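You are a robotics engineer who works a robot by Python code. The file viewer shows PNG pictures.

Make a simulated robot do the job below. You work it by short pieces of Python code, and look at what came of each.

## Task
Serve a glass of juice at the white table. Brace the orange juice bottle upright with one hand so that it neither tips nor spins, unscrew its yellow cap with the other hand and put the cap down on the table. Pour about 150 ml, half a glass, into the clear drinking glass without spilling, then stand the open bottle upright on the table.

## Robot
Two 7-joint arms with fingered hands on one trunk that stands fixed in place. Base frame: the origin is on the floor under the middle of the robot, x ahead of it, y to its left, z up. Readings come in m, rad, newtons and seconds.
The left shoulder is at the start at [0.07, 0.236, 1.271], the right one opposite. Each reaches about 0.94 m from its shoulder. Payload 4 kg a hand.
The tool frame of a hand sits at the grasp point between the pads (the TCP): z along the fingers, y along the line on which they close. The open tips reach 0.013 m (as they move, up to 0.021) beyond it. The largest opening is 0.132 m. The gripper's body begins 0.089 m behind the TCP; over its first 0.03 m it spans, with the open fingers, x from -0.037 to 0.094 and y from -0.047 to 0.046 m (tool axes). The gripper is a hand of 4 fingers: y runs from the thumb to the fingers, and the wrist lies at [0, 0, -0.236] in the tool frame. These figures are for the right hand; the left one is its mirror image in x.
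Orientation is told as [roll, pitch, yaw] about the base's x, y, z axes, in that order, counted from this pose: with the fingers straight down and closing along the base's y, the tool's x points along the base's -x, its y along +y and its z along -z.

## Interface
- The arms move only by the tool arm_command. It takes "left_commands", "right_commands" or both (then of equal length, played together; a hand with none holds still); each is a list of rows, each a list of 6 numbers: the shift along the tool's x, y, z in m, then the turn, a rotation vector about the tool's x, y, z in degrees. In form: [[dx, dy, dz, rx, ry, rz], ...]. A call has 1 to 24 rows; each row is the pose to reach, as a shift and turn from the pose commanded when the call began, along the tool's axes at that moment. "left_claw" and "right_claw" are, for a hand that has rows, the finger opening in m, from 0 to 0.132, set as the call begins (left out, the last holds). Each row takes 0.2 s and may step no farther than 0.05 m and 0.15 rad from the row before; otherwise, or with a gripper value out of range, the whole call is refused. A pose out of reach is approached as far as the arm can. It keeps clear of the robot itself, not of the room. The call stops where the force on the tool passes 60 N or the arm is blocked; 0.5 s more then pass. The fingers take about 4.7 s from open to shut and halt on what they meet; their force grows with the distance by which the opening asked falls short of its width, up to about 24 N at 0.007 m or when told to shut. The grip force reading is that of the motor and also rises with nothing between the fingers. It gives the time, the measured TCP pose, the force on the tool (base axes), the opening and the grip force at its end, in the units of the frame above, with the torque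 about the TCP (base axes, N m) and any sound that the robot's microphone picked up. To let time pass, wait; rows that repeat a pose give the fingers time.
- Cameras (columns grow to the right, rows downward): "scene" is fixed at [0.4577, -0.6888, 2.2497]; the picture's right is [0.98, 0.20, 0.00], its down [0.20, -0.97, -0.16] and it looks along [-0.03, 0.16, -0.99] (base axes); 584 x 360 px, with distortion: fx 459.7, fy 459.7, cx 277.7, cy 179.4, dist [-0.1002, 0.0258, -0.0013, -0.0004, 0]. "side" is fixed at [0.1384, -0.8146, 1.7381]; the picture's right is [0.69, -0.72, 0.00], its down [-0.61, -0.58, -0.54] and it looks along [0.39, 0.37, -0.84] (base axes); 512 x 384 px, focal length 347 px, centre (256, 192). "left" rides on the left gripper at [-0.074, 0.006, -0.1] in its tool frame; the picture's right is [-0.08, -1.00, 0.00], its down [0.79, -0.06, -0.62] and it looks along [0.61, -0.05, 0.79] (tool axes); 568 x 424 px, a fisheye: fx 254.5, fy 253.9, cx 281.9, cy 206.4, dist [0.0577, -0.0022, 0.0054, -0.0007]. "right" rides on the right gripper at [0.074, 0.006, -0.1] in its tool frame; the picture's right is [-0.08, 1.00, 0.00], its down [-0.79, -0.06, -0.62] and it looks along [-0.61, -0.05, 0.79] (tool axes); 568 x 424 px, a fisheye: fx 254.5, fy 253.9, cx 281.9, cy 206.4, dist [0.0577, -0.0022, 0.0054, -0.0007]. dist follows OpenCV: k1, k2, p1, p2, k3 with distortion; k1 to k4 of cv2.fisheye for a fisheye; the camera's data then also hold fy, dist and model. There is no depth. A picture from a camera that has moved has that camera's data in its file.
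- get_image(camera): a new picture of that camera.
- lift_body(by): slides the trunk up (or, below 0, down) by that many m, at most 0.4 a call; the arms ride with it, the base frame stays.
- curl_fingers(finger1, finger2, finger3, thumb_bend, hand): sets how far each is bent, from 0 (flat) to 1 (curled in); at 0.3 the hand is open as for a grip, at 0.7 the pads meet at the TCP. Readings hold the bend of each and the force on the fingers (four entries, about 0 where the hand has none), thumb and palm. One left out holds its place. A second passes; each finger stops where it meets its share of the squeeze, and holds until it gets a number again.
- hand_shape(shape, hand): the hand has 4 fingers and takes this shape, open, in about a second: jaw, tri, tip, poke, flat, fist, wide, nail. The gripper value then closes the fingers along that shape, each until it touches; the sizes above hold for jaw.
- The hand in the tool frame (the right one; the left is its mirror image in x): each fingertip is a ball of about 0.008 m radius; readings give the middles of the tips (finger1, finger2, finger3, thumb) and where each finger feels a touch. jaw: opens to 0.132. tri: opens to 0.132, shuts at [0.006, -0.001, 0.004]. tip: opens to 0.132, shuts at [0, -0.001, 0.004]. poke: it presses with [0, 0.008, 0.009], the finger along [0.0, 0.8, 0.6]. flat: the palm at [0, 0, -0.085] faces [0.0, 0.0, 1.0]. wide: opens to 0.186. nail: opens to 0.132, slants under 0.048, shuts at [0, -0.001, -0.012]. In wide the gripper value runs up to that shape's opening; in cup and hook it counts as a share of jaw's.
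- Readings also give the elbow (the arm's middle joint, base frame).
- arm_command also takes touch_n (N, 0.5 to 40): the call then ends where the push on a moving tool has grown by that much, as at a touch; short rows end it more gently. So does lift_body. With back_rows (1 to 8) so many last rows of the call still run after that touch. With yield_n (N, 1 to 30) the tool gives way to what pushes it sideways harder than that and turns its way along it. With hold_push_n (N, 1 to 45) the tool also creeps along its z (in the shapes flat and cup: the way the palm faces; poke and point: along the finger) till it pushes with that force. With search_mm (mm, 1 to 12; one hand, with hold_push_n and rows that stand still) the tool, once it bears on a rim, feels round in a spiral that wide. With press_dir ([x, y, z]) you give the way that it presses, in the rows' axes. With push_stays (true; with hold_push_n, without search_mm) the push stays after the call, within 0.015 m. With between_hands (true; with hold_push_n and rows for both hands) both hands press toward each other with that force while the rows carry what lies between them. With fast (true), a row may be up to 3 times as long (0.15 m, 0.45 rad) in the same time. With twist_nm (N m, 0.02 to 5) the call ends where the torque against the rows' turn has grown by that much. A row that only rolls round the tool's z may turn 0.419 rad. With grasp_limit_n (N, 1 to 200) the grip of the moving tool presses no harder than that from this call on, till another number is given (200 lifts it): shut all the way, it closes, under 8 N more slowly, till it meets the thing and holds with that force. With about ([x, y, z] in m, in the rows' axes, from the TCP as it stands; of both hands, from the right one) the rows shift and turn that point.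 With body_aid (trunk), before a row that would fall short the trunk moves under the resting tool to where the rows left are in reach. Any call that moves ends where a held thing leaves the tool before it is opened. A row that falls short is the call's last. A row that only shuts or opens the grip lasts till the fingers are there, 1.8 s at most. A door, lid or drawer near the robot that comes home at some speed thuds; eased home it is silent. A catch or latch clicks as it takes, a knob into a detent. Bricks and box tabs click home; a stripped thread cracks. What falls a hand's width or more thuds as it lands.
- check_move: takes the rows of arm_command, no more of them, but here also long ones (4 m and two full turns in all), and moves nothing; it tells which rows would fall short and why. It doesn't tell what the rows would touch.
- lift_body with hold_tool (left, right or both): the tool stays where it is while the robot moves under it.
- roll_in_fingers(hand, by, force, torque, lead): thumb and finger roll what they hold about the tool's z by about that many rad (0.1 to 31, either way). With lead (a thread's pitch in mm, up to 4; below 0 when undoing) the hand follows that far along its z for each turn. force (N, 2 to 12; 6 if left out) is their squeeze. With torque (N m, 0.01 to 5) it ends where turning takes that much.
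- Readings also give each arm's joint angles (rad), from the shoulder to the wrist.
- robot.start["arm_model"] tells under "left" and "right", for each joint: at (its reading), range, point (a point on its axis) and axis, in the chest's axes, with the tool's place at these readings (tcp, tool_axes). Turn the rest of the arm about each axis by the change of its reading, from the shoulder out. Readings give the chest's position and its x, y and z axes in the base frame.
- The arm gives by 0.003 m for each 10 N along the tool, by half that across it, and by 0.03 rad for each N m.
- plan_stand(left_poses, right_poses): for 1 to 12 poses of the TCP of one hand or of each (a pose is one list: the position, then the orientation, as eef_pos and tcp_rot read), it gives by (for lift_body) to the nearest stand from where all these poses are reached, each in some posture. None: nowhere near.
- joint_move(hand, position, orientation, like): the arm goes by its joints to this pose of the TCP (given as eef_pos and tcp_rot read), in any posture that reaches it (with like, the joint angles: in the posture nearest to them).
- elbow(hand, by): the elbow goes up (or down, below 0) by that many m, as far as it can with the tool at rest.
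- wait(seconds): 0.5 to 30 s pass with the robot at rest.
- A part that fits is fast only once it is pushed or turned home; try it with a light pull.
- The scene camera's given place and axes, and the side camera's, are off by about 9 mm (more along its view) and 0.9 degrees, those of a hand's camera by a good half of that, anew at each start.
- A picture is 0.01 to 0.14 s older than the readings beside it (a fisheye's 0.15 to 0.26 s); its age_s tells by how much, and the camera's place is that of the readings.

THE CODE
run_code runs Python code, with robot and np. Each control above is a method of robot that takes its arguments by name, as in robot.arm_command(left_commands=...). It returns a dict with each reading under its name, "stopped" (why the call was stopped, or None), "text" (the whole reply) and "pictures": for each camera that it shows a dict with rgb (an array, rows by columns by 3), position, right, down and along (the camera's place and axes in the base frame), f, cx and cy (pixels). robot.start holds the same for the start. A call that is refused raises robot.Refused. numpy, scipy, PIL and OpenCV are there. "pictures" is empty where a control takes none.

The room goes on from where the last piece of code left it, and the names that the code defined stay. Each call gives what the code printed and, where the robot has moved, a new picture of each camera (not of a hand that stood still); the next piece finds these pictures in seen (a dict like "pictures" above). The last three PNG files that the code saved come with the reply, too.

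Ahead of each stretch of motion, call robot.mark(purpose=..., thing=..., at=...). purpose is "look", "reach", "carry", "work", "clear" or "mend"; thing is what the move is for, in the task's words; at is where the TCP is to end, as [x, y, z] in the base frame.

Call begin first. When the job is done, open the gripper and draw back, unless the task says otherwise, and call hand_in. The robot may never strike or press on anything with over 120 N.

Request:
begin()

```text
The code runs in /workdir/runs/start0.
t: 0.0
left_eef_pos: [0.5166, -0.0806, 1.2126]
left_tcp_rot: [0.001, 0.001, 0.0]
left_ft_force: [-0.2, 0.8, 0.5]
left_ft_torque: [0.01, 0.0, 0.01]
left_grip_width: 0.1318
left_gripper_force: 0.0
left_shape: jaw
left_bend: [0.3, 0.3, 0.3, 0.3]
left_finger forces: [0.0, 0.0, 0.0, 0.0, 0.1, 0.0]
left_fingertips: [[-0.0225, 0.074, 0.0055], [-0.0004, 0.0741, 0.0052], [0.0231, 0.0743, 0.0044], [0.0, -0.0765, 0.0043]]
left_joint angles: [2.496, -0.178, -2.182, 1.316, -1.026, 1.066, -1.634]
left_elbow: [0.286, 0.1487, 1.5313]
right_eef_pos: [0.4325, -0.5139, 1.1133]
right_tcp_rot: [0.002, -0.002, 0.0]
right_ft_force: [0.5, 0.1, 0.6]
right_ft_torque: [-0.03, 0.0, -0.04]
right_grip_width: 0.1317
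right_gripper_force: 0.1
right_shape: jaw
right_bend: [0.3, 0.3, 0.3, 0.3]
right_finger forces: [0.1, 0.0, 0.1, 0.0, 0.1, 0.0]
right_fingertips: [[0.0231, 0.0737, 0.0052], [-0.0002, 0.0744, 0.0047], [-0.0232, 0.0747, 0.0046], [0.0003, -0.0755, 0.0046]]
right_joint angles: [-0.168, 2.267, 0.009, 1.82, -1.18, 0.609, 0.44]
right_elbow: [0.1389, -0.5034, 1.4869]
trunk travel left (down, up): [-0.751, 0.189]
chest position: [0.0043, -0.003, 1.2714]
chest axes: [[1.0, -0.0004, -0.0029], [0.0004, 1.0, 0.0022], [0.0029, -0.0022, 1.0]]
at 0 s; pictures: scene, right, left, side
```

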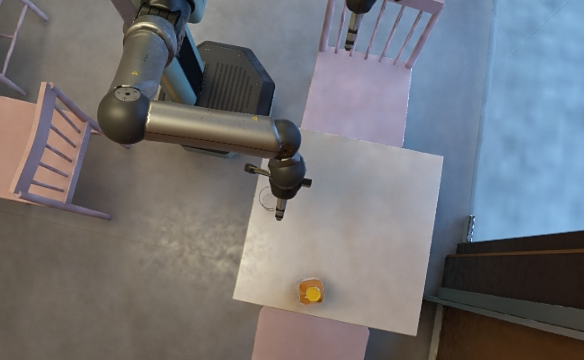

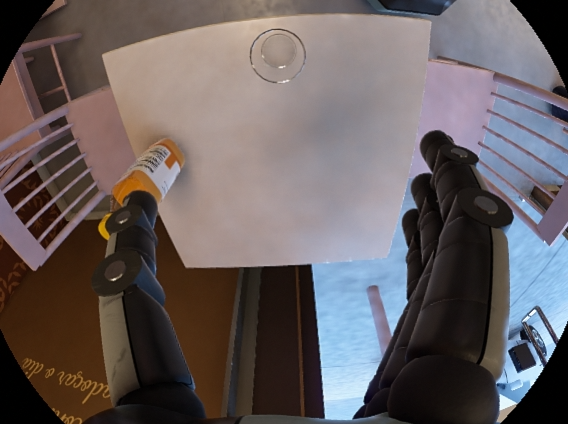

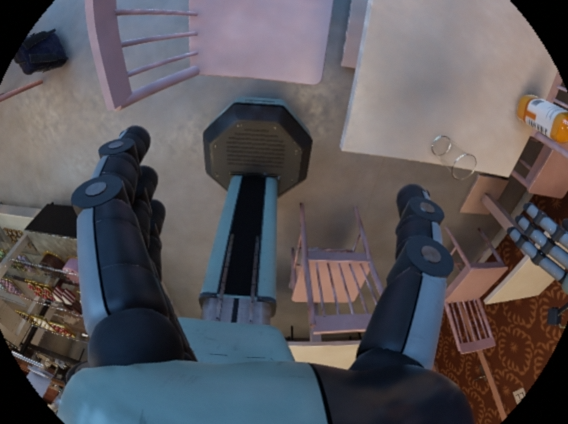

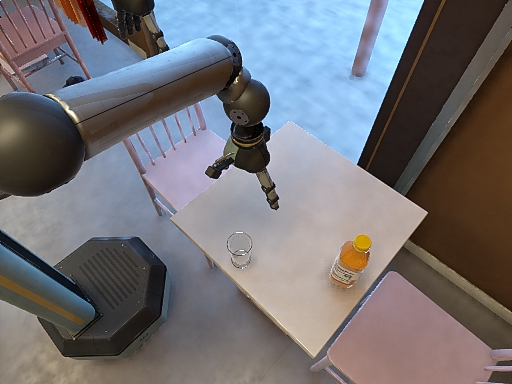

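```python
import cv2, json
from PIL import Image
s=robot.start
print(s.keys())
for k,p in s['pictures'].items():
    print(k,{a:(b if a!='rgb' else b.shape) for a,b in p.items()})
print(s['arm_model'])
def save(img,name,scale=2,crop=None):
    if crop: img=img[crop[1]:crop[3],crop[0]:crop[2]]
    im=cv2.resize(np.ascontiguousarray(img),None,fx=scale,fy=scale,interpolation=cv2.INTER_CUBIC)
    Image.fromarray(im).save(name)
P=s['pictures']
save(P['scene']['rgb'],'a.png',4,(210,110,470,350))
save(P['side']['rgb'],'b.png',4,(160,110,440,370))
save(P['right']['rgb'],'c.png',3,(80,0,450,290))
```

```text
dict_keys(['stopped', 'text', 't', 'left_eef_pos', 'left_tcp_rot', 'left_ft_force', 'left_ft_torque', 'left_grip_width', 'left_gripper_force', 'left_shape', 'left_bend', 'left_finger forces', 'left_fingertips', 'left_joint angles', 'left_elbow', 'right_eef_pos', 'right_tcp_rot', 'right_ft_force', 'right_ft_torque', 'right_grip_width', 'right_gripper_force', 'right_shape', 'right_bend', 'right_finger forces', 'right_fingertips', 'right_joint angles', 'right_elbow', 'trunk travel left (down, up)', 'chest position', 'chest axes', 'pictures', 'arm_model'])
scene {'position': array([ 0.4577, -0.6888,  2.2497]), 'right': array([0.9798, 0.1999, 0.    ]), 'down': array([ 0.1972, -0.9665, -0.1641]), 'along': array([-0.0328,  0.1608, -0.9864]), 'f': 459.7, 'cx': 277.7, 'cy': 179.4, 'fy': 459.7, 'dist': array([-0.1002,  0.0258, -0.0013, -0.0004,  0.    ]), 'model': 'radial', 'age_s': 0.072, 'rgb': (360, 584, 3)}
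right {'position': array([ 0.3594, -0.5091,  1.2125]), 'right': array([ 7.990e-02,  9.968e-01, -3.000e-04]), 'down': array([ 0.7851, -0.0627,  0.6161]), 'along': array([ 0.6141, -0.0494, -0.7877]), 'f': 254.5, 'cx': 281.9, 'cy': 206.4, 'fy': 253.9, 'dist': array([ 0.0577, -0.0022,  0.0054, -0.0007]), 'model': 'fisheye', 'age_s': 0.224, 'rgb': (424, 568, 3)}
left {'position': array([ 0.5899, -0.0745,  1.3115]), 'right': array([ 0.0758, -0.9972, -0.0013]), 'down': array([-0.7848, -0.0605,  0.6168]), 'along': array([-0.615 , -0.0457, -0.7871]), 'f': 254.5, 'cx': 281.9, 'cy': 206.4, 'fy': 253.9, 'dist': array([ 0.0577, -0.0022,  0.0054, -0.0007]), 'model': 'fisheye', 'age_s': 0.22, 'rgb': (424, 568, 3)}
side {'position': array([ 0.1384, -0.8146,  1.7381]), 'right': array([ 0.6892, -0.7246,  0.    ]), 'down': array([-0.6115, -0.5816, -0.5364]), 'along': array([ 0.3887,  0.3697, -0.844 ]), 'f': 346.8, 'cx': 256.0, 'cy': 192.0, 'age_s': 0.088, 'rgb': (384, 512, 3)}
{'left': {'at': [2.49547, -0.17837, -2.18131, 1.3165, -1.0259, 1.06709, -1.63415], 'range': [[-1.15192, 2.96706], [-0.40143, 2.56563], [-2.56563, 2.56563], [0.03491, 2.51327], [-1.46608, 1.46608], [-2.00713, 2.00713], [-3.00197, 3.00197]], 'point': [[0.0663, 0.165, 0.0001], [0.0663, 0.2383, 0.0], [0.1278, 0.22, 0.0821], [0.2829, 0.1519, 0.2593], [0.4402, -0.0784, 0.218], [0.509, -0.0742, 0.1805], [0.5093, -0.0743, 0.1255]], 'axis': [[0.0, -1.0, 0.0022], [-0.8002, 0.0013, 0.5997], [-0.5902, 0.1758, -0.7879], [0.7167, 0.5632, -0.4112], [-0.4777, -0.0329, -0.8779], [-0.0629, 0.998, -0.0032], [-0.0046, 0.0029, 1.0]], 'slides': [False, False, False, False, False, False, False], 'tcp': [0.5101, -0.0749, -0.0559], 'tool_axes': [[-1.0, 0.0004, -0.0046], [0.0005, 1.0, -0.0029], [0.0046, -0.0029, -1.0]]}, 'right': {'at': [-0.16738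, 2.26718, 0.0089, 1.81985, -1.17967, 0.60895, 0.43912], 'range': [[-1.15192, 2.96706], [-0.40143, 2.56563], [-2.56563, 2.56563], [0.03491, 2.51327], [-1.46608, 1.46608], [-2.00713, 2.00713], [-3.00197, 3.00197]], 'point': [[0.0663, -0.1595, 0.0008], [0.0663, -0.2327, 0.001], [0.0772, -0.3125, 0.0671], [0.1338, -0.4986, 0.2164], [0.4055, -0.4675, 0.148], [0.4249, -0.5083, 0.0839], [0.4251, -0.5085, 0.0289]], 'axis': [[0.0, -1.0, 0.0022], [-0.9865, 0.0004, 0.1638], [0.105, -0.7658, 0.6344], [0.1169, 0.6431, 0.7568], [0.3452, -0.7409, 0.5761], [0.9055, 0.4244, 0.0032], [0.0051, -0.0033, -1.0]], 'slides': [False, False, False, False, False, False, False], 'tcp': [0.4261, -0.5091, -0.1524], 'tool_axes': [[-1.0, 0.0007, -0.0051], [0.0008, 1.0, -0.0033], [0.0051, -0.0033, -1.0]]}}
at 0 s; pictures: a.png, b.png, c.png
```

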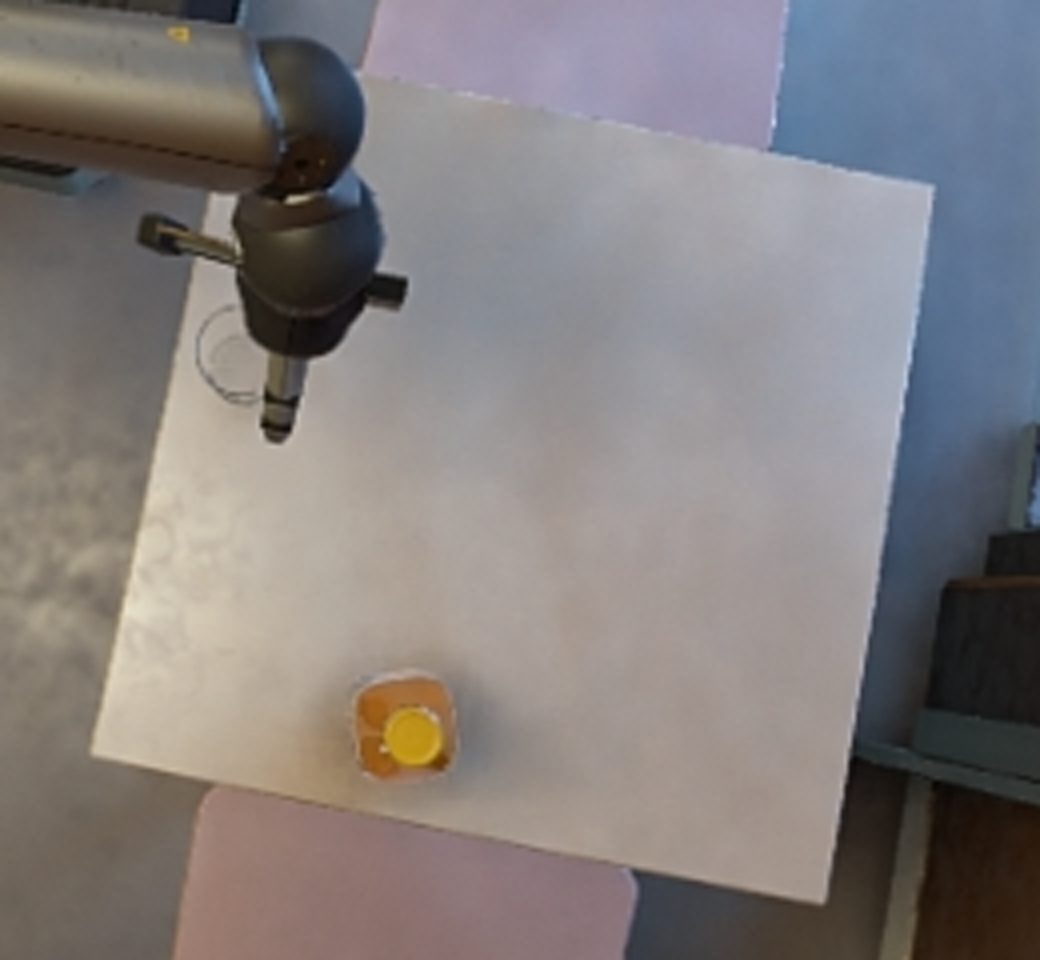

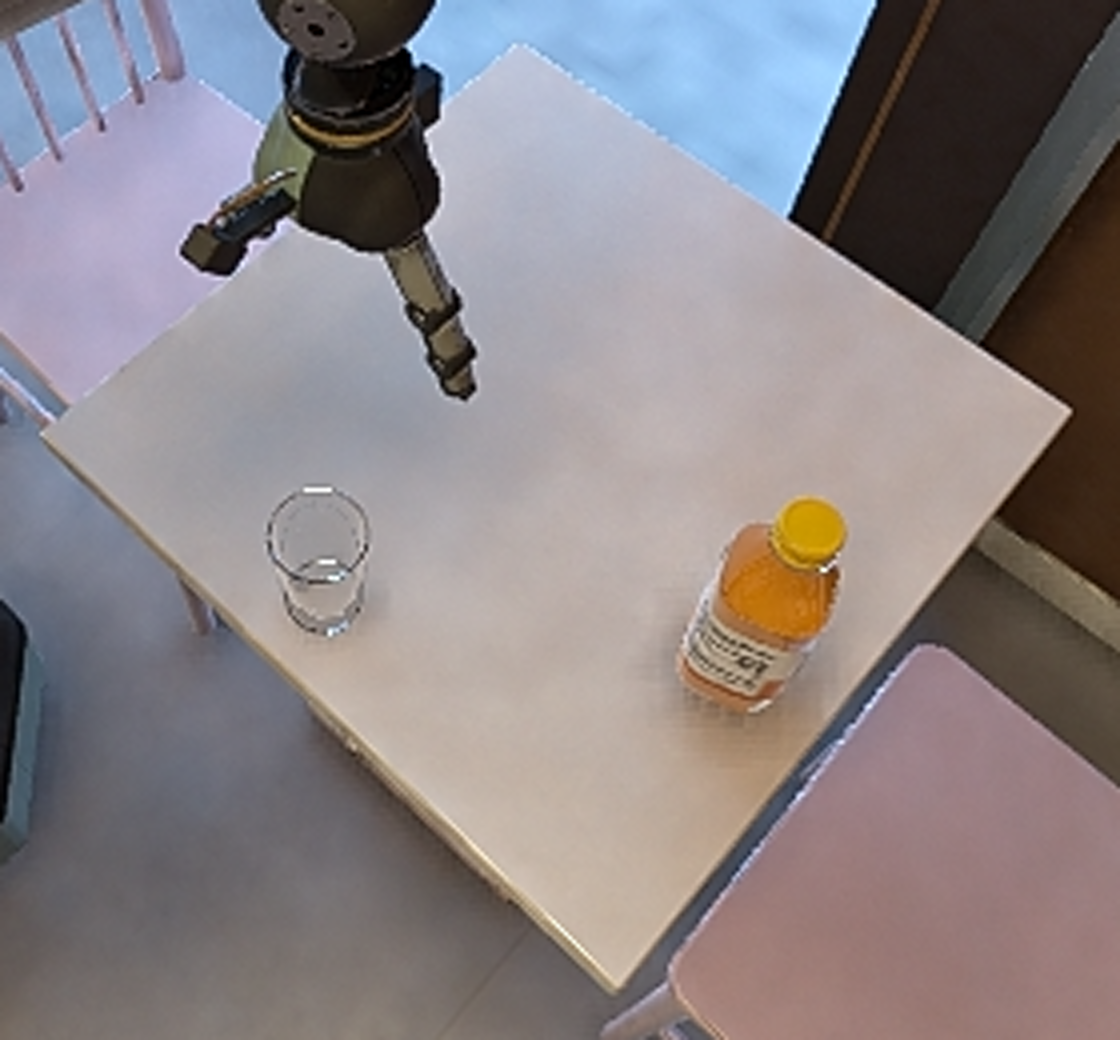

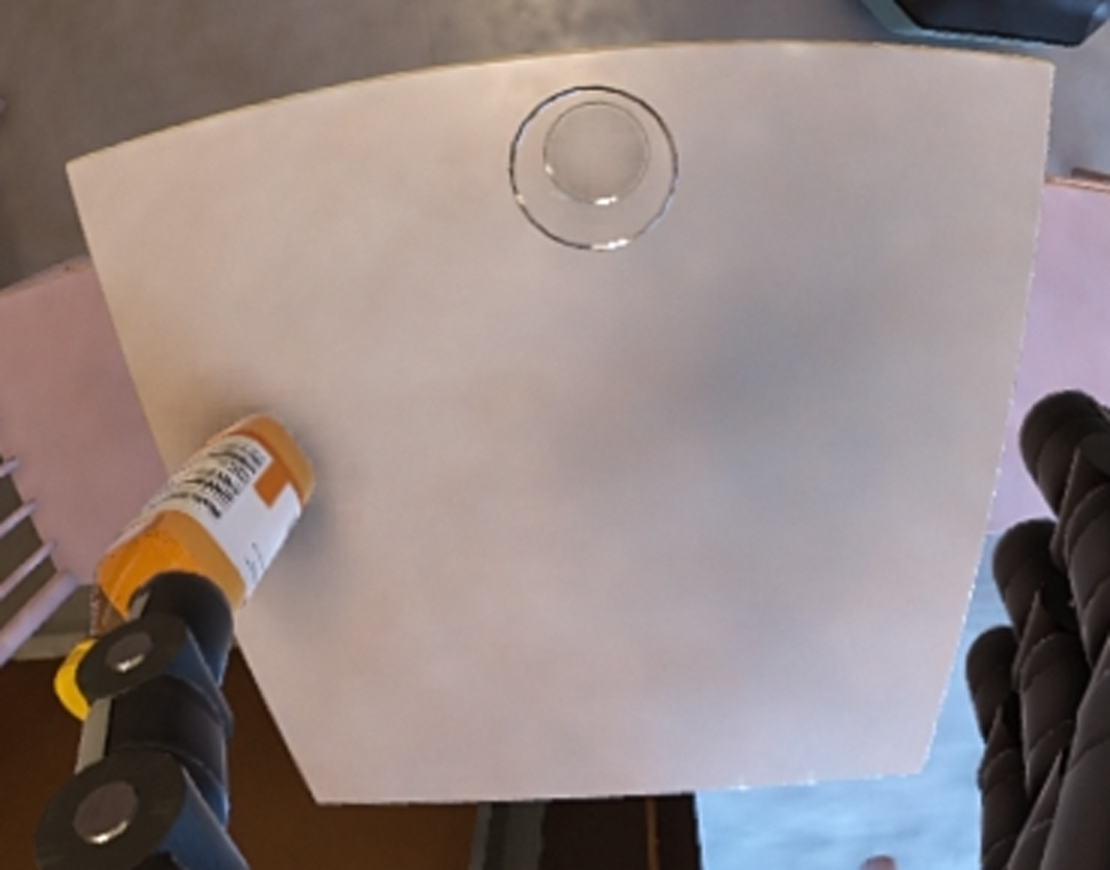

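```python
from scipy.spatial.transform import Rotation as Rot
from scipy.optimize import least_squares
def camR(c): 
    R=np.array([c['right'],c['down'],c['along']],float).T
    u,_,vt=np.linalg.svd(R); return u@vt
def Kof(c): return np.array([[c['f'],0,c['cx']],[0,c.get('fy',c['f']),c['cy']],[0,0,1.]])
def ray(c,uv):
    K=Kof(c); p=np.array(uv,float).reshape(1,1,2)
    m=c.get('model')
    if m=='fisheye':
        x=(uv[0]-c['cx'])/K[0,0]; y=(uv[1]-c['cy'])/K[1,1]; td=np.hypot(x,y); k=c['dist']; th=td
        for _ in range(30):
            f=th*(1+k[0]*th**2+k[1]*th**4+k[2]*th**6+k[3]*th**8)-td
            th-=f/(1+3*k[0]*th**2+5*k[1]*th**4+7*k[2]*th**6+9*k[3]*th**8)
        d=np.array([x/td*np.sin(th),y/td*np.sin(th),np.cos(th)])
    elif m=='radial':
        n=cv2.undistortPoints(p,K,np.array(c['dist'],float)).ravel(); d=np.array([n[0],n[1],1])
    else: d=np.array([(uv[0]-c['cx'])/c['f'],(uv[1]-c['cy'])/c['f'],1])
    d=camR(c)@d; return np.array(c['position'],float),d/np.linalg.norm(d)
def proj(c,X):
    X=np.atleast_2d(X); q=(X-np.array(c['position']))@camR(c); K=Kof(c); m=c.get('model')
    if m=='fisheye':
        r=np.hypot(q[:,0],q[:,1])+1e-12; th=np.arctan2(r,q[:,2]); k=c['dist']
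        td=th*(1+k[0]*th**2+k[1]*th**4+k[2]*th**6+k[3]*th**8); x=q[:,0]/r*td;y=q[:,1]/r*td
    else:
        x=q[:,0]/q[:,2];y=q[:,1]/q[:,2]
        if m=='radial':
            k=c['dist']; r2=x*x+y*y; f=1+k[0]*r2+k[1]*r2**2+k[4]*r2**3
            x,y=x*f+2*k[2]*x*y+k[3]*(r2+2*x*x), y*f+k[2]*(r2+2*y*y)+2*k[3]*x*y
    return np.stack([K[0,0]*x+K[0,2],K[1,1]*y+K[1,2]],1)
def tri(obs):
    A=np.zeros((3,3));b=np.zeros(3)
    for c,uv in obs:
        o,d=ray(c,uv);M=np.eye(3)-np.outer(d,d);A+=M;b+=M@o
    X=np.linalg.solve(A,b)
    return X,[np.round(proj(c,X)[0]-uv,1) for c,uv in obs]
def onz(c,uv,z):
    o,d=ray(c,uv);return o+d*(z-o[2])/d[2]
np.set_printoptions(precision=4,suppress=True,linewidth=160)
sc=lambda x,y:(210+(x+.5)/4-.5,110+(y+.5)/4-.5)
sd=lambda x,y:(160+(x+.5)/4-.5,110+(y+.5)/4-.5)
rt=lambda x,y:(80+(x+.5)/3-.5,(y+.5)/3-.5)
pts={'nr':{'scene':sc(90,753),'side':sd(617,990),'right':rt(66,165)},
'fr':{'scene':sc(826,904),'side':sd(1072,410),'right':rt(316,803)},
'fl':{'scene':sc(934,186),'side':sd(519,43),'right':rt(924,772)},
'nl':{'side':sd(41,435),'right':rt(1053,63),'left':(341,149.5)},
'cap':{'scene':sc(414,738),'side':sd(811,526)},
'rim':{'scene':sc(245,354),'side':sd(318,535),'right':rt(594,168),'left':(464,166)},
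'gb':{'side':sd(324,597),'right':rt(596,152),'left':(441,145)}}
for k,v in pts.items():
    print(k,*tri([(P[c],np.array(uv)) for c,uv in v.items()]))
save(P['left']['rgb'],'a.png',5,(330,40,568,230))
save(P['side']['rgb'],'b.png',12,(315,225,385,300))
save(P['scene']['rgb'],'c.png',16,(285,265,340,320))
```

```text
nr [ 0.3339 -0.8455  0.7501] [array([-2.2, -1.8]), array([2.8, 0.2]), array([1.3, 1.5])]
fr [ 0.9362 -0.8488  0.7453] [array([-2.2, -1.7]), array([ 3.9, -0.4]), array([ 1.7, -0.4])]
fl [ 0.9372 -0.2452  0.7423] [array([-1.2, -2.3]), array([ 1.8, -1.1]), array([-1.5, -1.1])]
nl [ 0.3314 -0.2413  0.7367] [array([-0.4, -0.1]), array([-1.,  1.]), array([-0.2,  0.5])]
cap [ 0.572  -0.7661  0.965 ] [array([-0.2, -2.4]), array([2.6, 1. ])]
rim [ 0.3919 -0.5161  0.8572] [array([-3. , -2.8]), array([1.7, 1. ]), array([0.9, 3. ]), array([ 1.5, -1.8])]
gb [ 0.388  -0.5139  0.747 ] [array([0.1, 0.9]), array([2.2, 0.1]), array([ 0.8, -0. ])]
at 0 s; pictures: a.png, b.png, c.png
```

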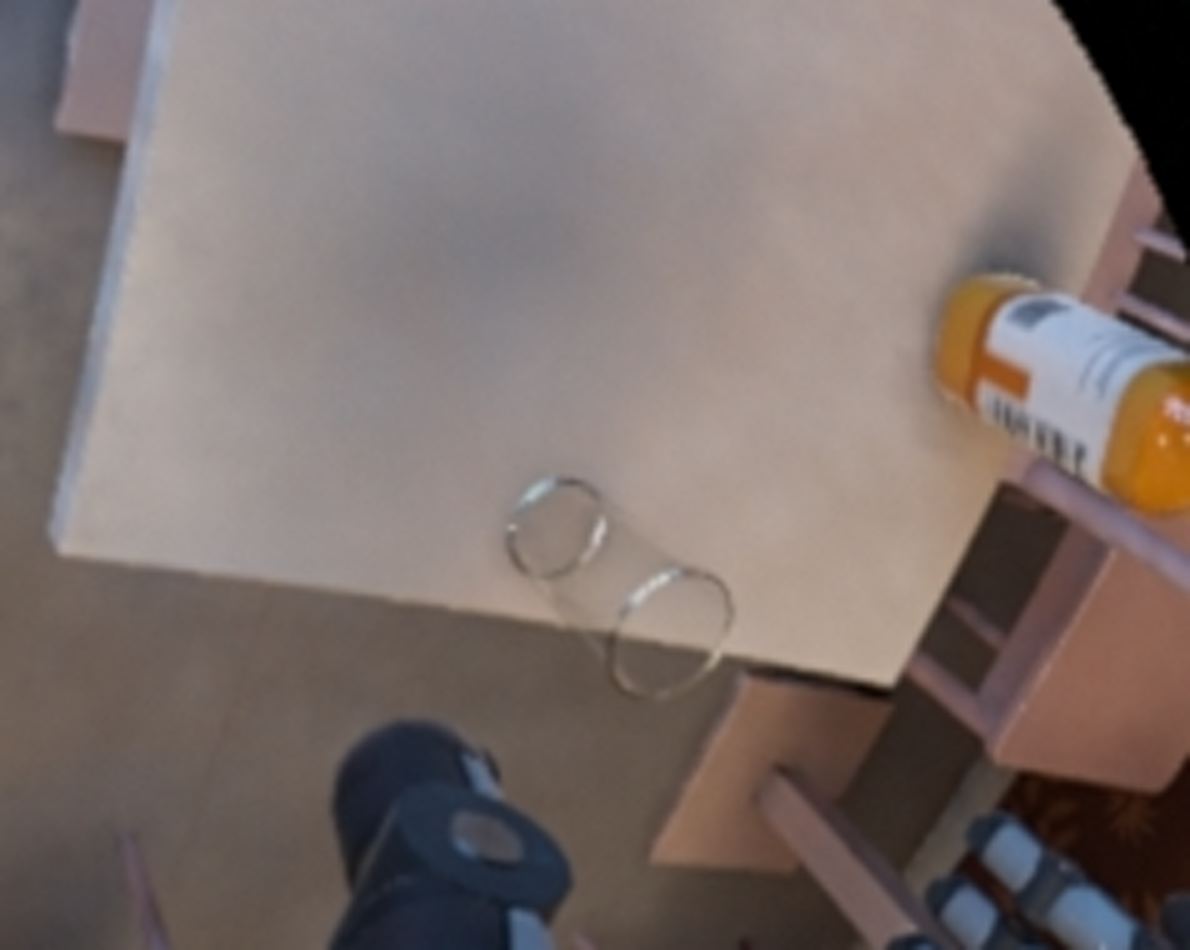

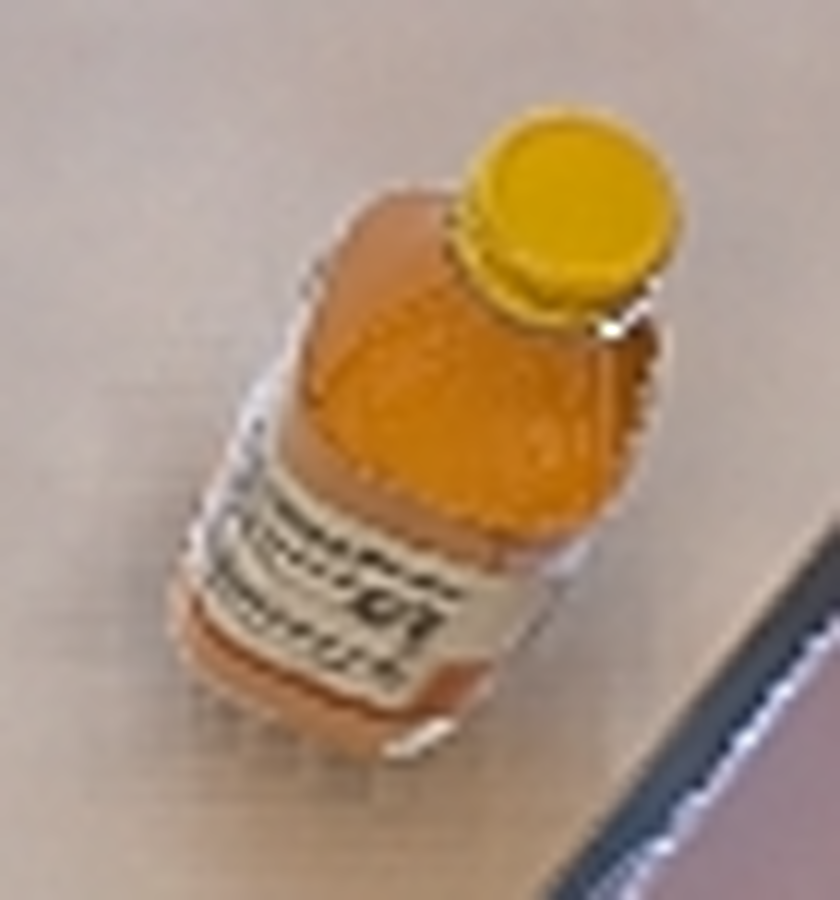

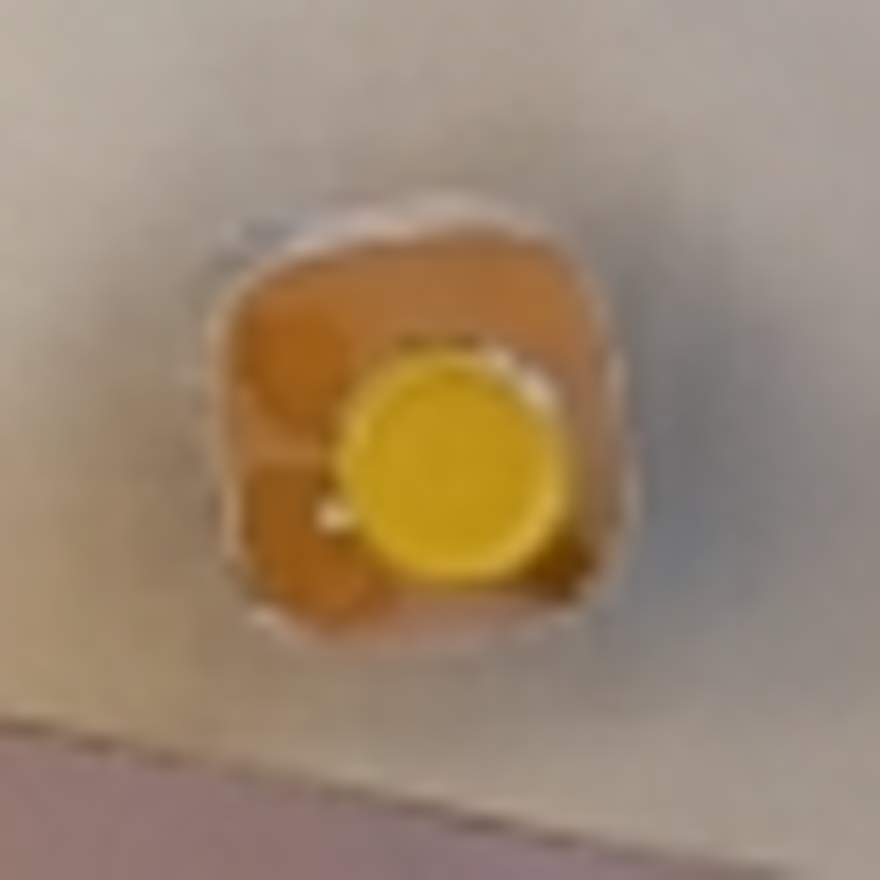

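```python
AM=s['arm_model']
def fk(hand,q,chest=None,full=False):
    m=AM[hand]; R=np.eye(3); t=np.zeros(3); pts=[]; axs=[]
    for i in range(7):
        a=np.array(m['axis'][i]);a=a/np.linalg.norm(a);p=np.array(m['point'][i])
        pts.append(R@p+t); axs.append(R@a)
        Ri=Rot.from_rotvec(a*(q[i]-m['at'][i])).as_matrix()
        t=t+R@(p-Ri@p); R=R@Ri
    pos=R@np.array(m['tcp'])+t; Rt=R@np.array(m['tool_axes']).T
    c=np.array(s['chest position']) if chest is None else np.array(chest)
    C=np.array(s['chest axes']).T
    if full: return C@pos+c,C@Rt,np.array(pts)@C.T+c,np.array(axs)@C.T
    return C@pos+c,C@Rt
R0=np.diag([-1.,1,-1])
def rpy2R(r): return Rot.from_euler('xyz',r).as_matrix()@R0
def R2rpy(R): return Rot.from_matrix(R@R0).as_euler('xyz')
for h in('left','right'):
    print(fk(h,s[h+'_joint angles'],full=True), s[h+'_eef_pos'])
# finger joints from the right camera
c=P['right'];Rt=rpy2R(s['right_tcp_rot']);pt=np.array(s['right_eef_pos'])
def toolplane(uv,x):
    o,d=ray(c,uv);o=Rt.T@(o-pt);d=Rt.T@d;return o+d*(x-o[0])/d[0]
for n,uv,x in[('th j3',(122,217),0.011),('th j2',(115,270),0.012),('th tip',(141,206),0),('f1 j3',(459,152),0.034),('f1 j2',(486,205),0.035),('f1 tip',(437,147),0.023),('th base',(155,410),0.0),('f base',(440,395),0.023)]:
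    print(n,toolplane(uv,x))
print(proj(c,np.array(s['right_fingertips'])@Rt.T+pt))
save(P['right']['rgb'],'a.png',2)
save(P['side']['rgb'],'b.png',2.5)
save(P['scene']['rgb'],'c.png',2.2)
```

```text
(array([ 0.5149, -0.0777,  1.2143]), array([[-1.    , -0.0003,  0.0037],
       [-0.0004,  1.    , -0.0008],
       [-0.0037, -0.0008, -1.    ]]), array([[ 0.0707,  0.162 ,  1.2717],
       [ 0.0707,  0.2353,  1.2717],
       [ 0.1324,  0.2168,  1.3537],
       [ 0.2879,  0.1484,  1.5303],
       [ 0.4453, -0.0818,  1.4883],
       [ 0.514 , -0.0775,  1.4507],
       [ 0.5142, -0.0774,  1.3957]]), array([[-0.0004, -1.    ,  0.    ],
       [-0.7988,  0.0003,  0.6016],
       [-0.592 ,  0.1774, -0.7862],
       [ 0.7156,  0.5644, -0.4115],
       [-0.4794, -0.0315, -0.877 ],
       [-0.0636,  0.998 , -0.0011],
       [-0.0037,  0.0008,  1.    ]])) [0.5166, -0.0806, 1.2126]
(array([ 0.4296, -0.5119,  1.1164]), array([[-1.    ,  0.0021,  0.0013],
       [ 0.002 ,  1.    , -0.001 ],
       [-0.0013, -0.001 , -1.    ]]), array([[ 0.0705, -0.1625,  1.2717],
       [ 0.0705, -0.2357,  1.2717],
       [ 0.0816, -0.3157,  1.3376],
       [ 0.1387, -0.5022,  1.4862],
       [ 0.4101, -0.471 ,  1.4169],
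       [ 0.4293, -0.5116,  1.3527],
       [ 0.4292, -0.5117,  1.2977]]), array([[-0.0004, -1.    ,  0.    ],
       [-0.9859,  0.0004,  0.1673],
       [ 0.1069, -0.7674,  0.6322],
       [ 0.1197,  0.6413,  0.7579],
       [ 0.3471, -0.7424,  0.5731],
       [ 0.9057,  0.424 ,  0.0007],
       [ 0.0013, -0.001 , -1.    ]])) [0.4325, -0.5139, 1.1133]
th j3 [ 0.011  -0.0742 -0.0202]
th j2 [ 0.012  -0.0596 -0.0519]
th tip [ 0.     -0.0798  0.0028]
f1 j3 [ 0.034   0.0682 -0.0227]
f1 j2 [ 0.035   0.0562 -0.0554]
f1 tip [0.023  0.0762 0.0044]
th base [ 0.     -0.0356 -0.0927]
f base [ 0.023   0.0297 -0.0936]
[[431.8784 146.0777]
 [423.5663 186.2567]
 [414.4488 219.045 ]
 [148.3789 203.0942]]
at 0 s; pictures: a.png, b.png, c.png
```

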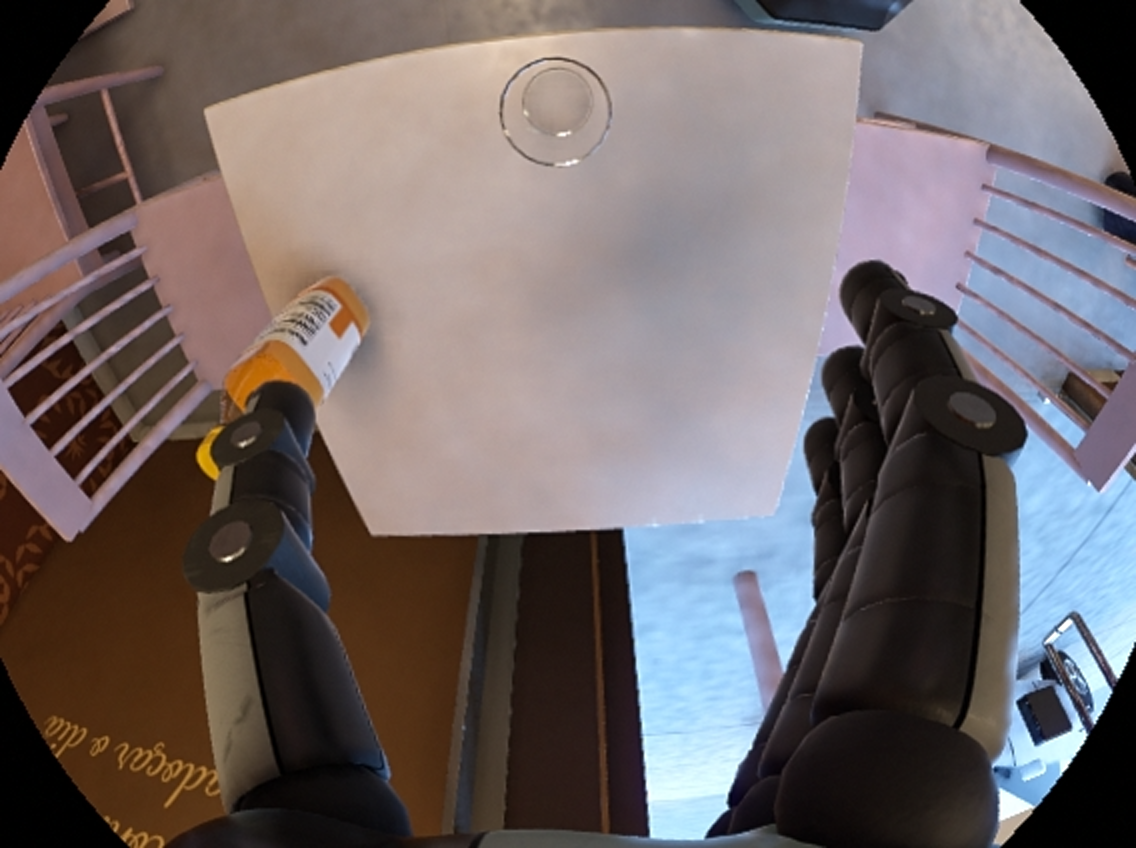

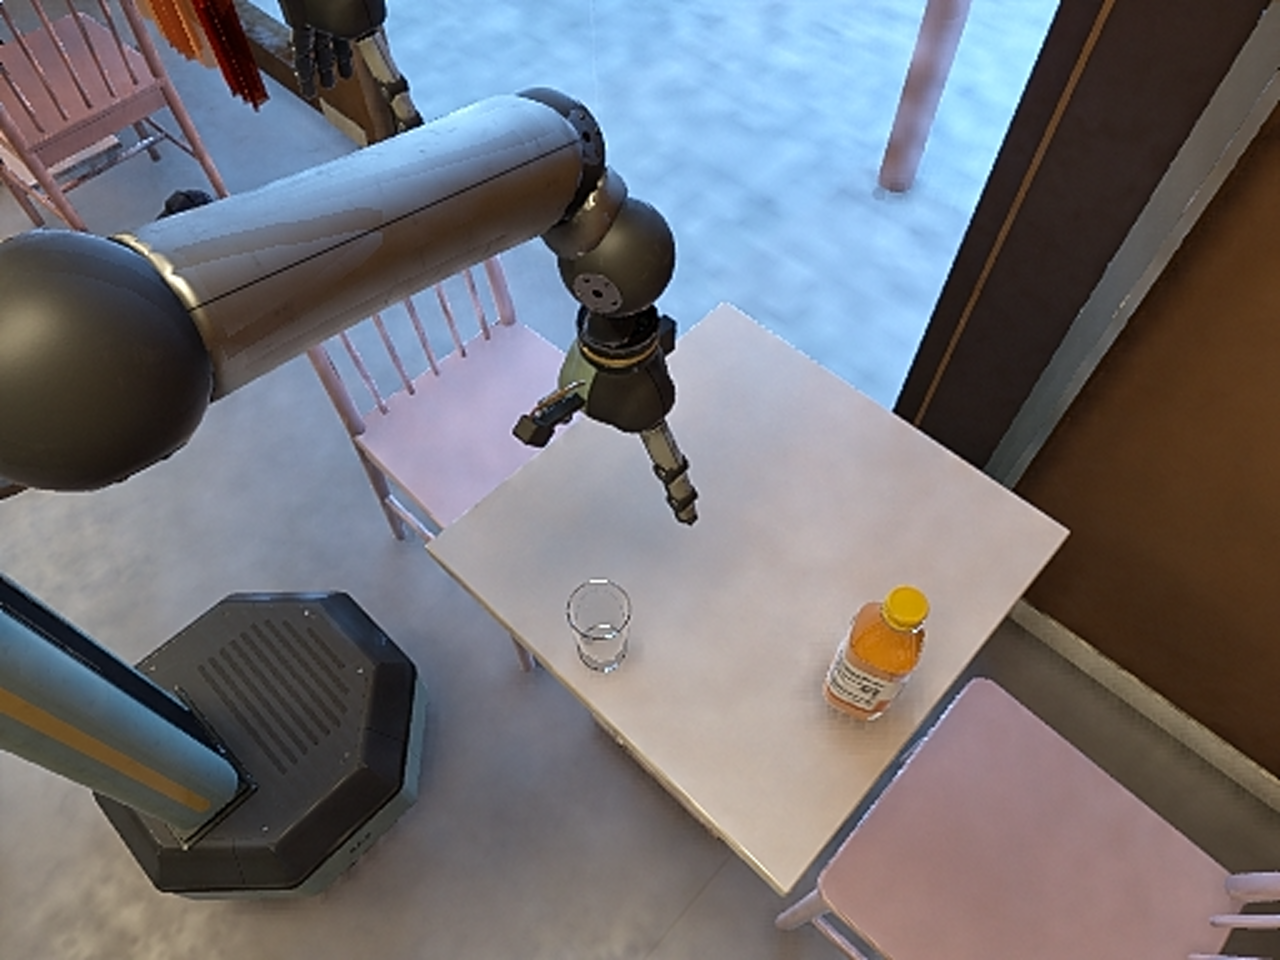

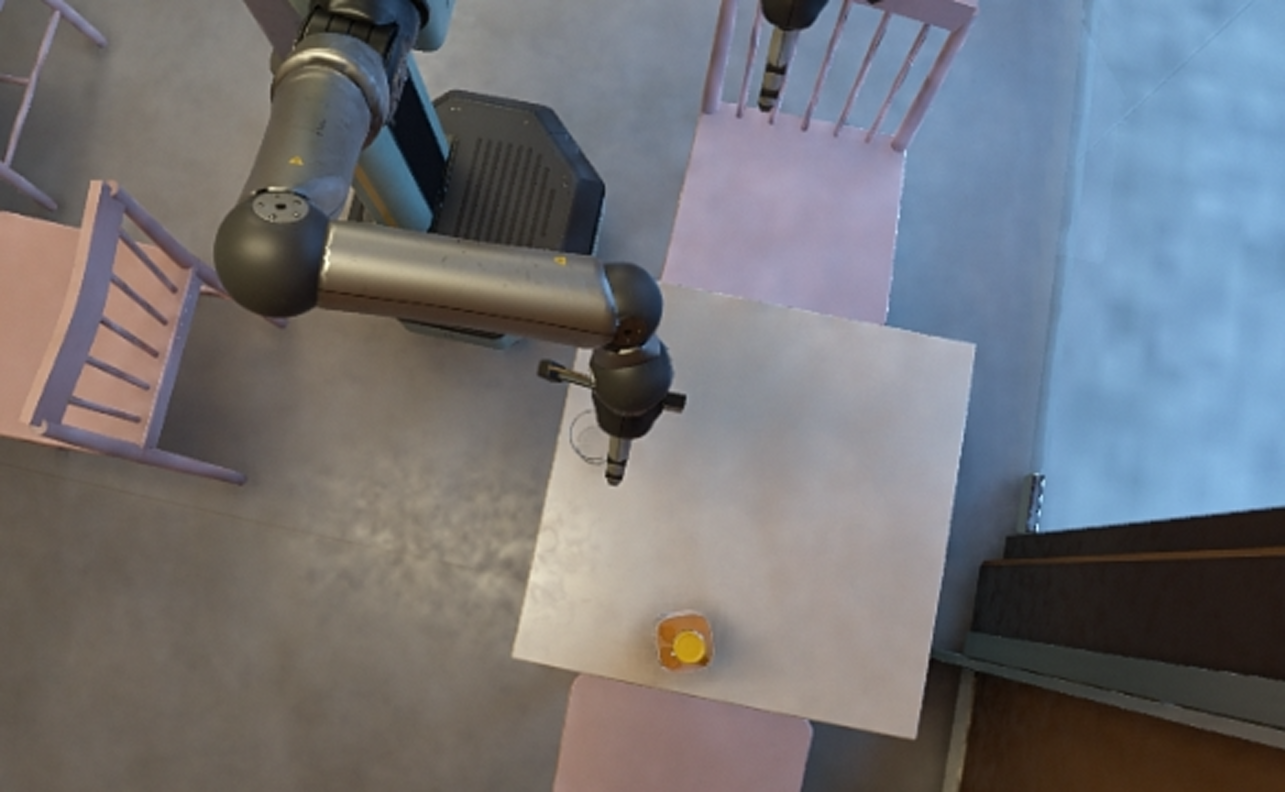

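```python
def grab(cam,n=4):
    ps=[robot.get_image(camera=cam)['pictures'][cam] for _ in range(n)]
    c=dict(ps[-1]); c['rgb']=np.mean([p['rgb'].astype(float) for p in ps],0).round().astype(np.uint8); return c
P0={k:grab(k) for k in('scene','side','left','right')}
def tile(items,name,half=12,scale=12,cols=4):
    ims=[]
    for img,(u,v),*rest in items:
        u0=int(round(u));v0=int(round(v))
        pad=cv2.copyMakeBorder(img,half,half,half,half,cv2.BORDER_CONSTANT)
        t=pad[v0:v0+2*half+1,u0:u0+2*half+1]
        t=cv2.resize(t,None,fx=scale,fy=scale,interpolation=cv2.INTER_CUBIC)
        cx=int((u-u0+half+.5)*scale);cy=int((v-v0+half+.5)*scale)
        cv2.drawMarker(t,(cx,cy),(0,255,0),cv2.MARKER_CROSS,12,1)
        cv2.putText(t,(rest[0] if rest else '')+' %.1f,%.1f'%(u,v),(3,14),0,0.5,(255,0,0),1)
        ims.append(t)
    while len(ims)%cols: ims.append(np.zeros_like(ims[0]))
    Image.fromarray(np.vstack([np.hstack(ims[i:i+cols]) for i in range(0,len(ims),cols)])).save(name)
lf=lambda x,y:(330+(x+.5)/5-.5,40+(y+.5)/5-.5)
pts['nl']['left']=lf(60,554); pts['nr']['left']=lf(893,685)
pts['rim']['left']=lf(671,633); pts['gb']['left']=lf(555,527)
known={'rthumb':{'scene':(278.4,217.6),'side':(275.3,206.3)},'lthumb':{'scene':(348.2,47.5)},'rwrist':{'scene':(286.6,170.4),'side':(246.2,102)}}
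it=[(P0[c]['rgb'],uv,k+' '+c) for k,v in list(pts.items())[:4] for c,uv in v.items()]
tile(it,'a.png',half=10,scale=12,cols=5)
it=[(P0[c]['rgb'],uv,k+' '+c) for k,v in list(pts.items())[4:]+list(known.items()) for c,uv in v.items()]
tile(it,'b.png',half=30,scale=5,cols=5)
print(robot.get_image(camera='side')['text'])
```

```text
taken
at 0 s; pictures: a.png, b.png
```

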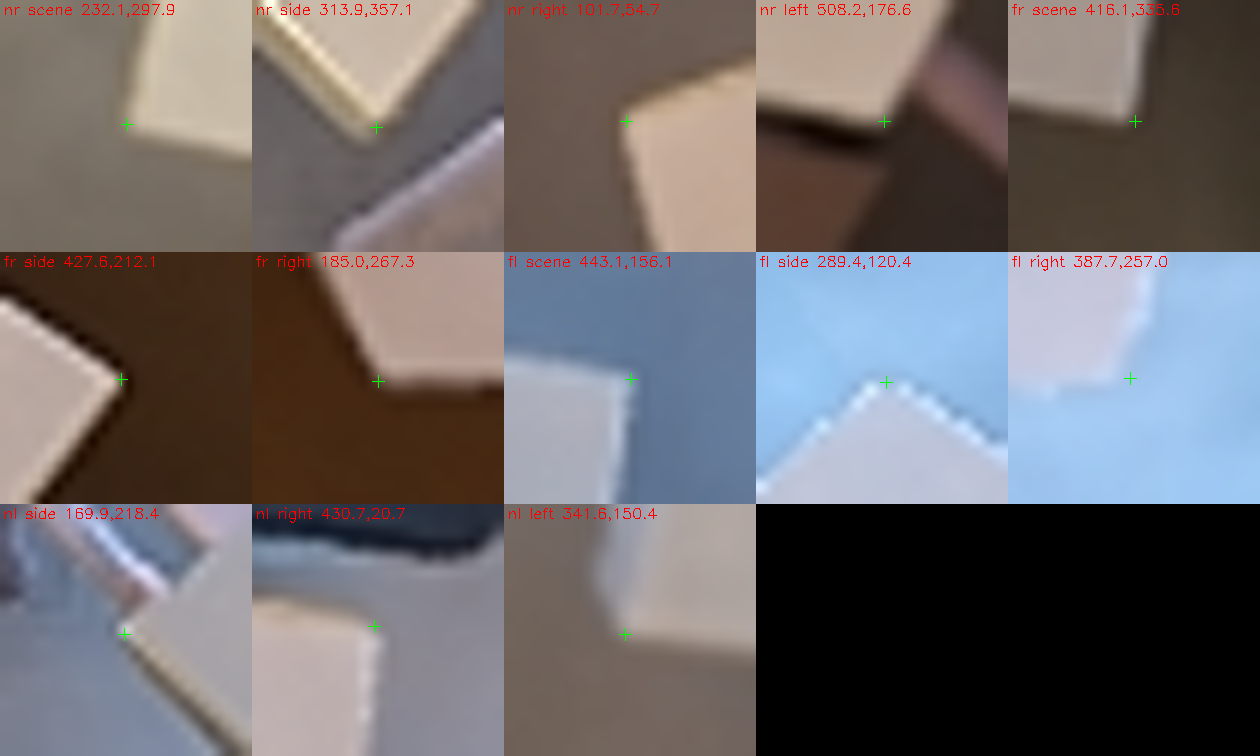

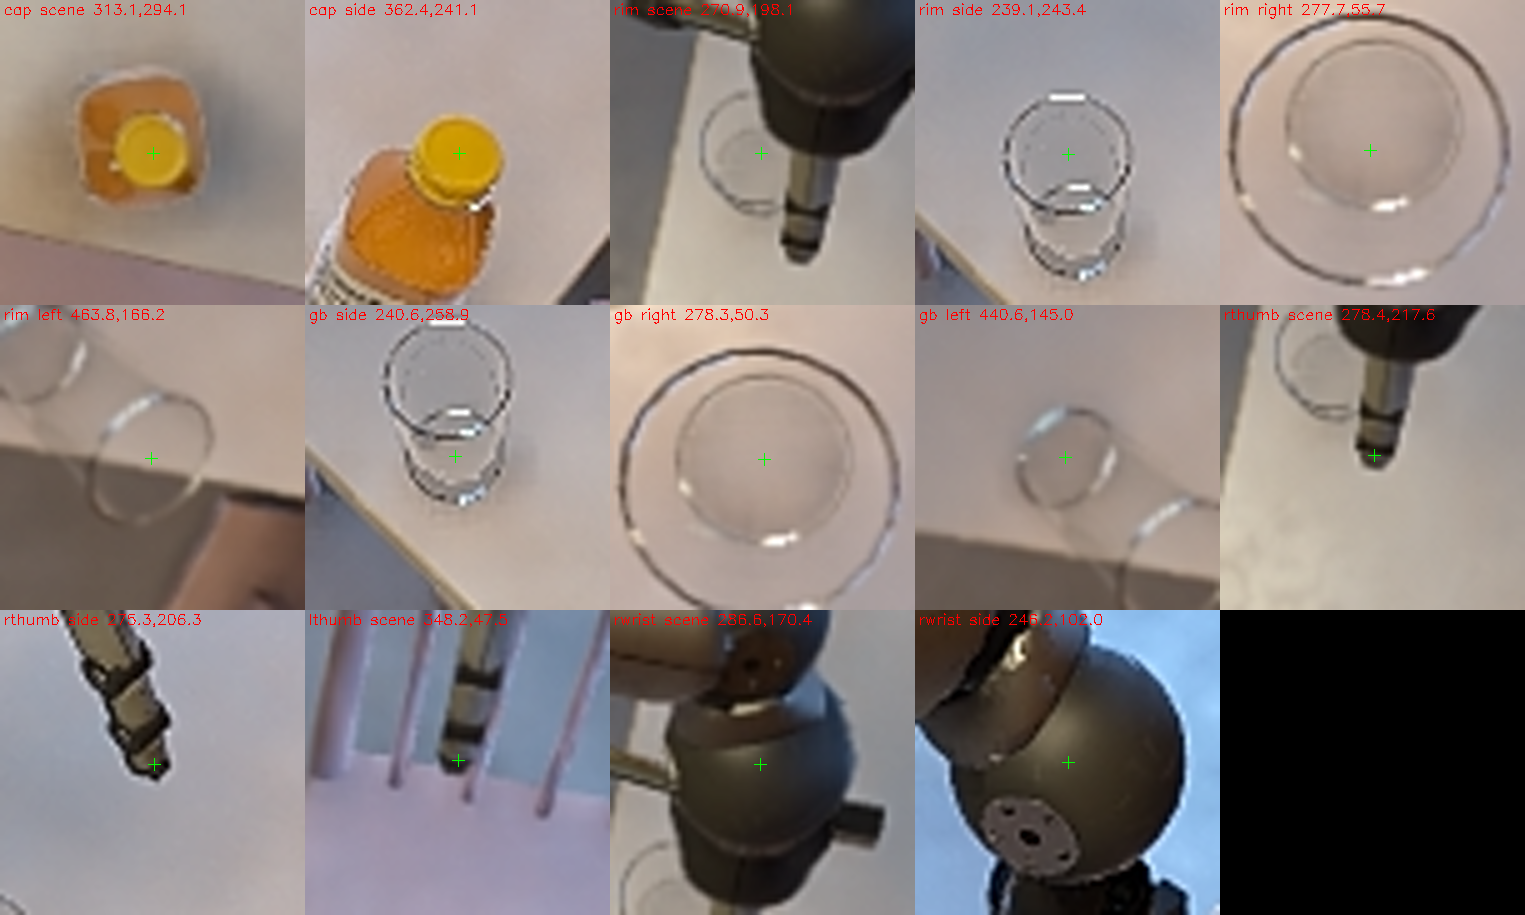

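```python
cams=['scene','side','left','right']
def corr(c,d):
    c=dict(c);R=camR(c);c['position']=np.array(c['position'])+R@d[:3];R=R@Rot.from_rotvec(d[3:]).as_matrix()
    c['right'],c['down'],c['along']=R.T;return c
def toolpt(r,h,p): return rpy2R(r[h+'_tcp_rot'])@np.array(p)+np.array(r[h+'_eef_pos'])
pts['fr']['scene']=(415.7,335.9); pts['fl']['right']=(386.8,257.2); pts['nl']['right']={0:(431.2,20.5)}[0]; pts['nr']['right']=(101.5,54.2)
OBS=[(c,P0[c],k,np.array(uv)) for k,v in pts.items() for c,uv in v.items()]
KN=[('scene',P0['scene'],toolpt(s,'right',[0,-.076,.004]),(278.3,217.3),.7),('side',P0['side'],toolpt(s,'right',[0,-.076,.004]),(274.8,205.5),.8),
('scene',P0['scene'],toolpt(s,'left',[0,-.076,.004]),(347.5,47.2),.8),('scene',P0['scene'],toolpt(s,'right',[0,0,-.236]),(286.6,170.0),1.5),('side',P0['side'],toolpt(s,'right',[0,0,-.236]),(246.0,102),1)]
def BA(verbose=True):
    names=sorted({o[2] for o in OBS})
    X0=[tri([(o[1],o[3]) for o in OBS if o[2]==n])[0] for n in names]
    def unpack(x): return {c:x[6*i:6*i+6] for i,c in enumerate(cams)},{n:x[24+3*i:27+3*i] for i,n in enumerate(names)}
    def res(x):
        D,X=unpack(x);r=[]
        for c,p,n,uv in OBS: r+=list((proj(corr(p,D[c]),X[n])[0]-uv)/0.5)
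        for c,p,Xk,uv,sg in KN: r+=list((proj(corr(p,D[c]),Xk)[0]-uv)/sg)
        for c in cams:
            k=1 if c in('scene','side') else .55
            r+=list(D[c]/(k*np.array([.005,.005,.008,.009,.009,.009])))
        zs=np.array([X[n][2] for n in('nr','fr','fl','nl')]); r+=list((zs-zs.mean())/.0005)
        r+=list((X['nr']+X['fl']-X['nl']-X['fr'])[:2]/.001); r.append((X['fr']-X['nr'])@(X['nl']-X['nr'])/.6/.001)
        r+=list((X['rim']-X['gb'])[:2]/.0007)
        return np.array(r)
    o=least_squares(res,np.r_[np.zeros(24),np.ravel(X0)]);D,X=unpack(o.x)
    sg=np.sqrt(np.diag(np.linalg.inv(o.jac.T@o.jac)));_,SX=unpack(sg)
    if verbose:
        print('cost',o.cost,len(o.fun)-len(o.x))
        for c in cams: print(c,D[c])
        for n in names: print(n,X[n],SX[n])
    return D,X
D,X=BA()
C0={k:corr(P0[k],D[k]) for k in cams}
def circ(c,r,n=60): 
    a=np.linspace(0,2*np.pi,n);return np.array(c)+np.stack([r*np.cos(a),r*np.sin(a),0*a],1)
def sq(c,hw,yaw,p=4,n=80):
    a=np.linspace(0,2*np.pi,n);r=hw/(abs(np.cos(a))**p+abs(np.sin(a))**p)**(1/p);return np.array(c)+np.stack([r*np.cos(a+yaw),r*np.sin(a+yaw),0*a],1)
def overlay(c,curves,crop,scale,col=(0,255,0)):
    im=cv2.resize(np.ascontiguousarray(c['rgb'][crop[1]:crop[3],crop[0]:crop[2]]),None,fx=scale,fy=scale,interpolation=cv2.INTER_CUBIC)
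    for cu in curves:
        uv=(proj(c,cu)-crop[:2]+.5)*scale-.5
        cv2.polylines(im,[np.round(uv*16).astype(np.int32)],False,col,1,cv2.LINE_AA,4)
    return im
def hcat(ims,name):
    h=max(i.shape[0] for i in ims);Image.fromarray(np.hstack([np.pad(i,((0,h-i.shape[0]),(0,0),(0,0))) for i in ims])).save(name)
zt=X['nr'][2];B=X['cap']
cur=[circ(B,.02),circ(B-[0,0,.016],.02)]+[sq([B[0],B[1],zt+h],.037,np.radians(20)) for h in(0.005,.03,.11,.145)]
hcat([overlay(C0['scene'],cur,(285,265,340,320),10),overlay(C0['side'],cur,(315,225,385,300),9)],'a.png')
hcat([overlay(C0['right'],cur,(85,125,200,250),6),overlay(C0['left'],cur,(505,80,568,160),9)],'b.png')
cur=[circ(X['rim'],.037),circ(X['gb'],.029)]
hcat([overlay(C0['side'],cur,(215,222,265,278),9),overlay(C0['right'],cur,(240,20,315,92),7),overlay(C0['left'],cur,(420,125,490,190),7)],'c.png')
```

```text
cost 10.45809997693424 42
scene [-0.0011 -0.0008 -0.0007  0.007  -0.0056  0.0023]
side [-0.0006  0.0004 -0.0056  0.0024  0.0025  0.0027]
left [ 0.0009  0.0015 -0.0032 -0.0024  0.005  -0.0029]
right [ 0.0028 -0.0007  0.0067  0.0029  0.      0.0018]
cap [ 0.5616 -0.7635  0.9836] [0.0023 0.0018 0.0049]
fl [ 0.93   -0.2469  0.748 ] [0.0032 0.0025 0.0041]
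fr [ 0.9277 -0.8443  0.748 ] [0.0035 0.0026 0.0041]
gb [ 0.3897 -0.5139  0.7521] [0.0016 0.0015 0.0042]
nl [ 0.3331 -0.2449  0.7478] [0.0018 0.0021 0.004 ]
nr [ 0.3307 -0.8418  0.7479] [0.002  0.0023 0.0041]
rim [ 0.3899 -0.5139  0.8651] [0.0015 0.0014 0.0034]
at 0 s; pictures: a.png, b.png, c.png
```

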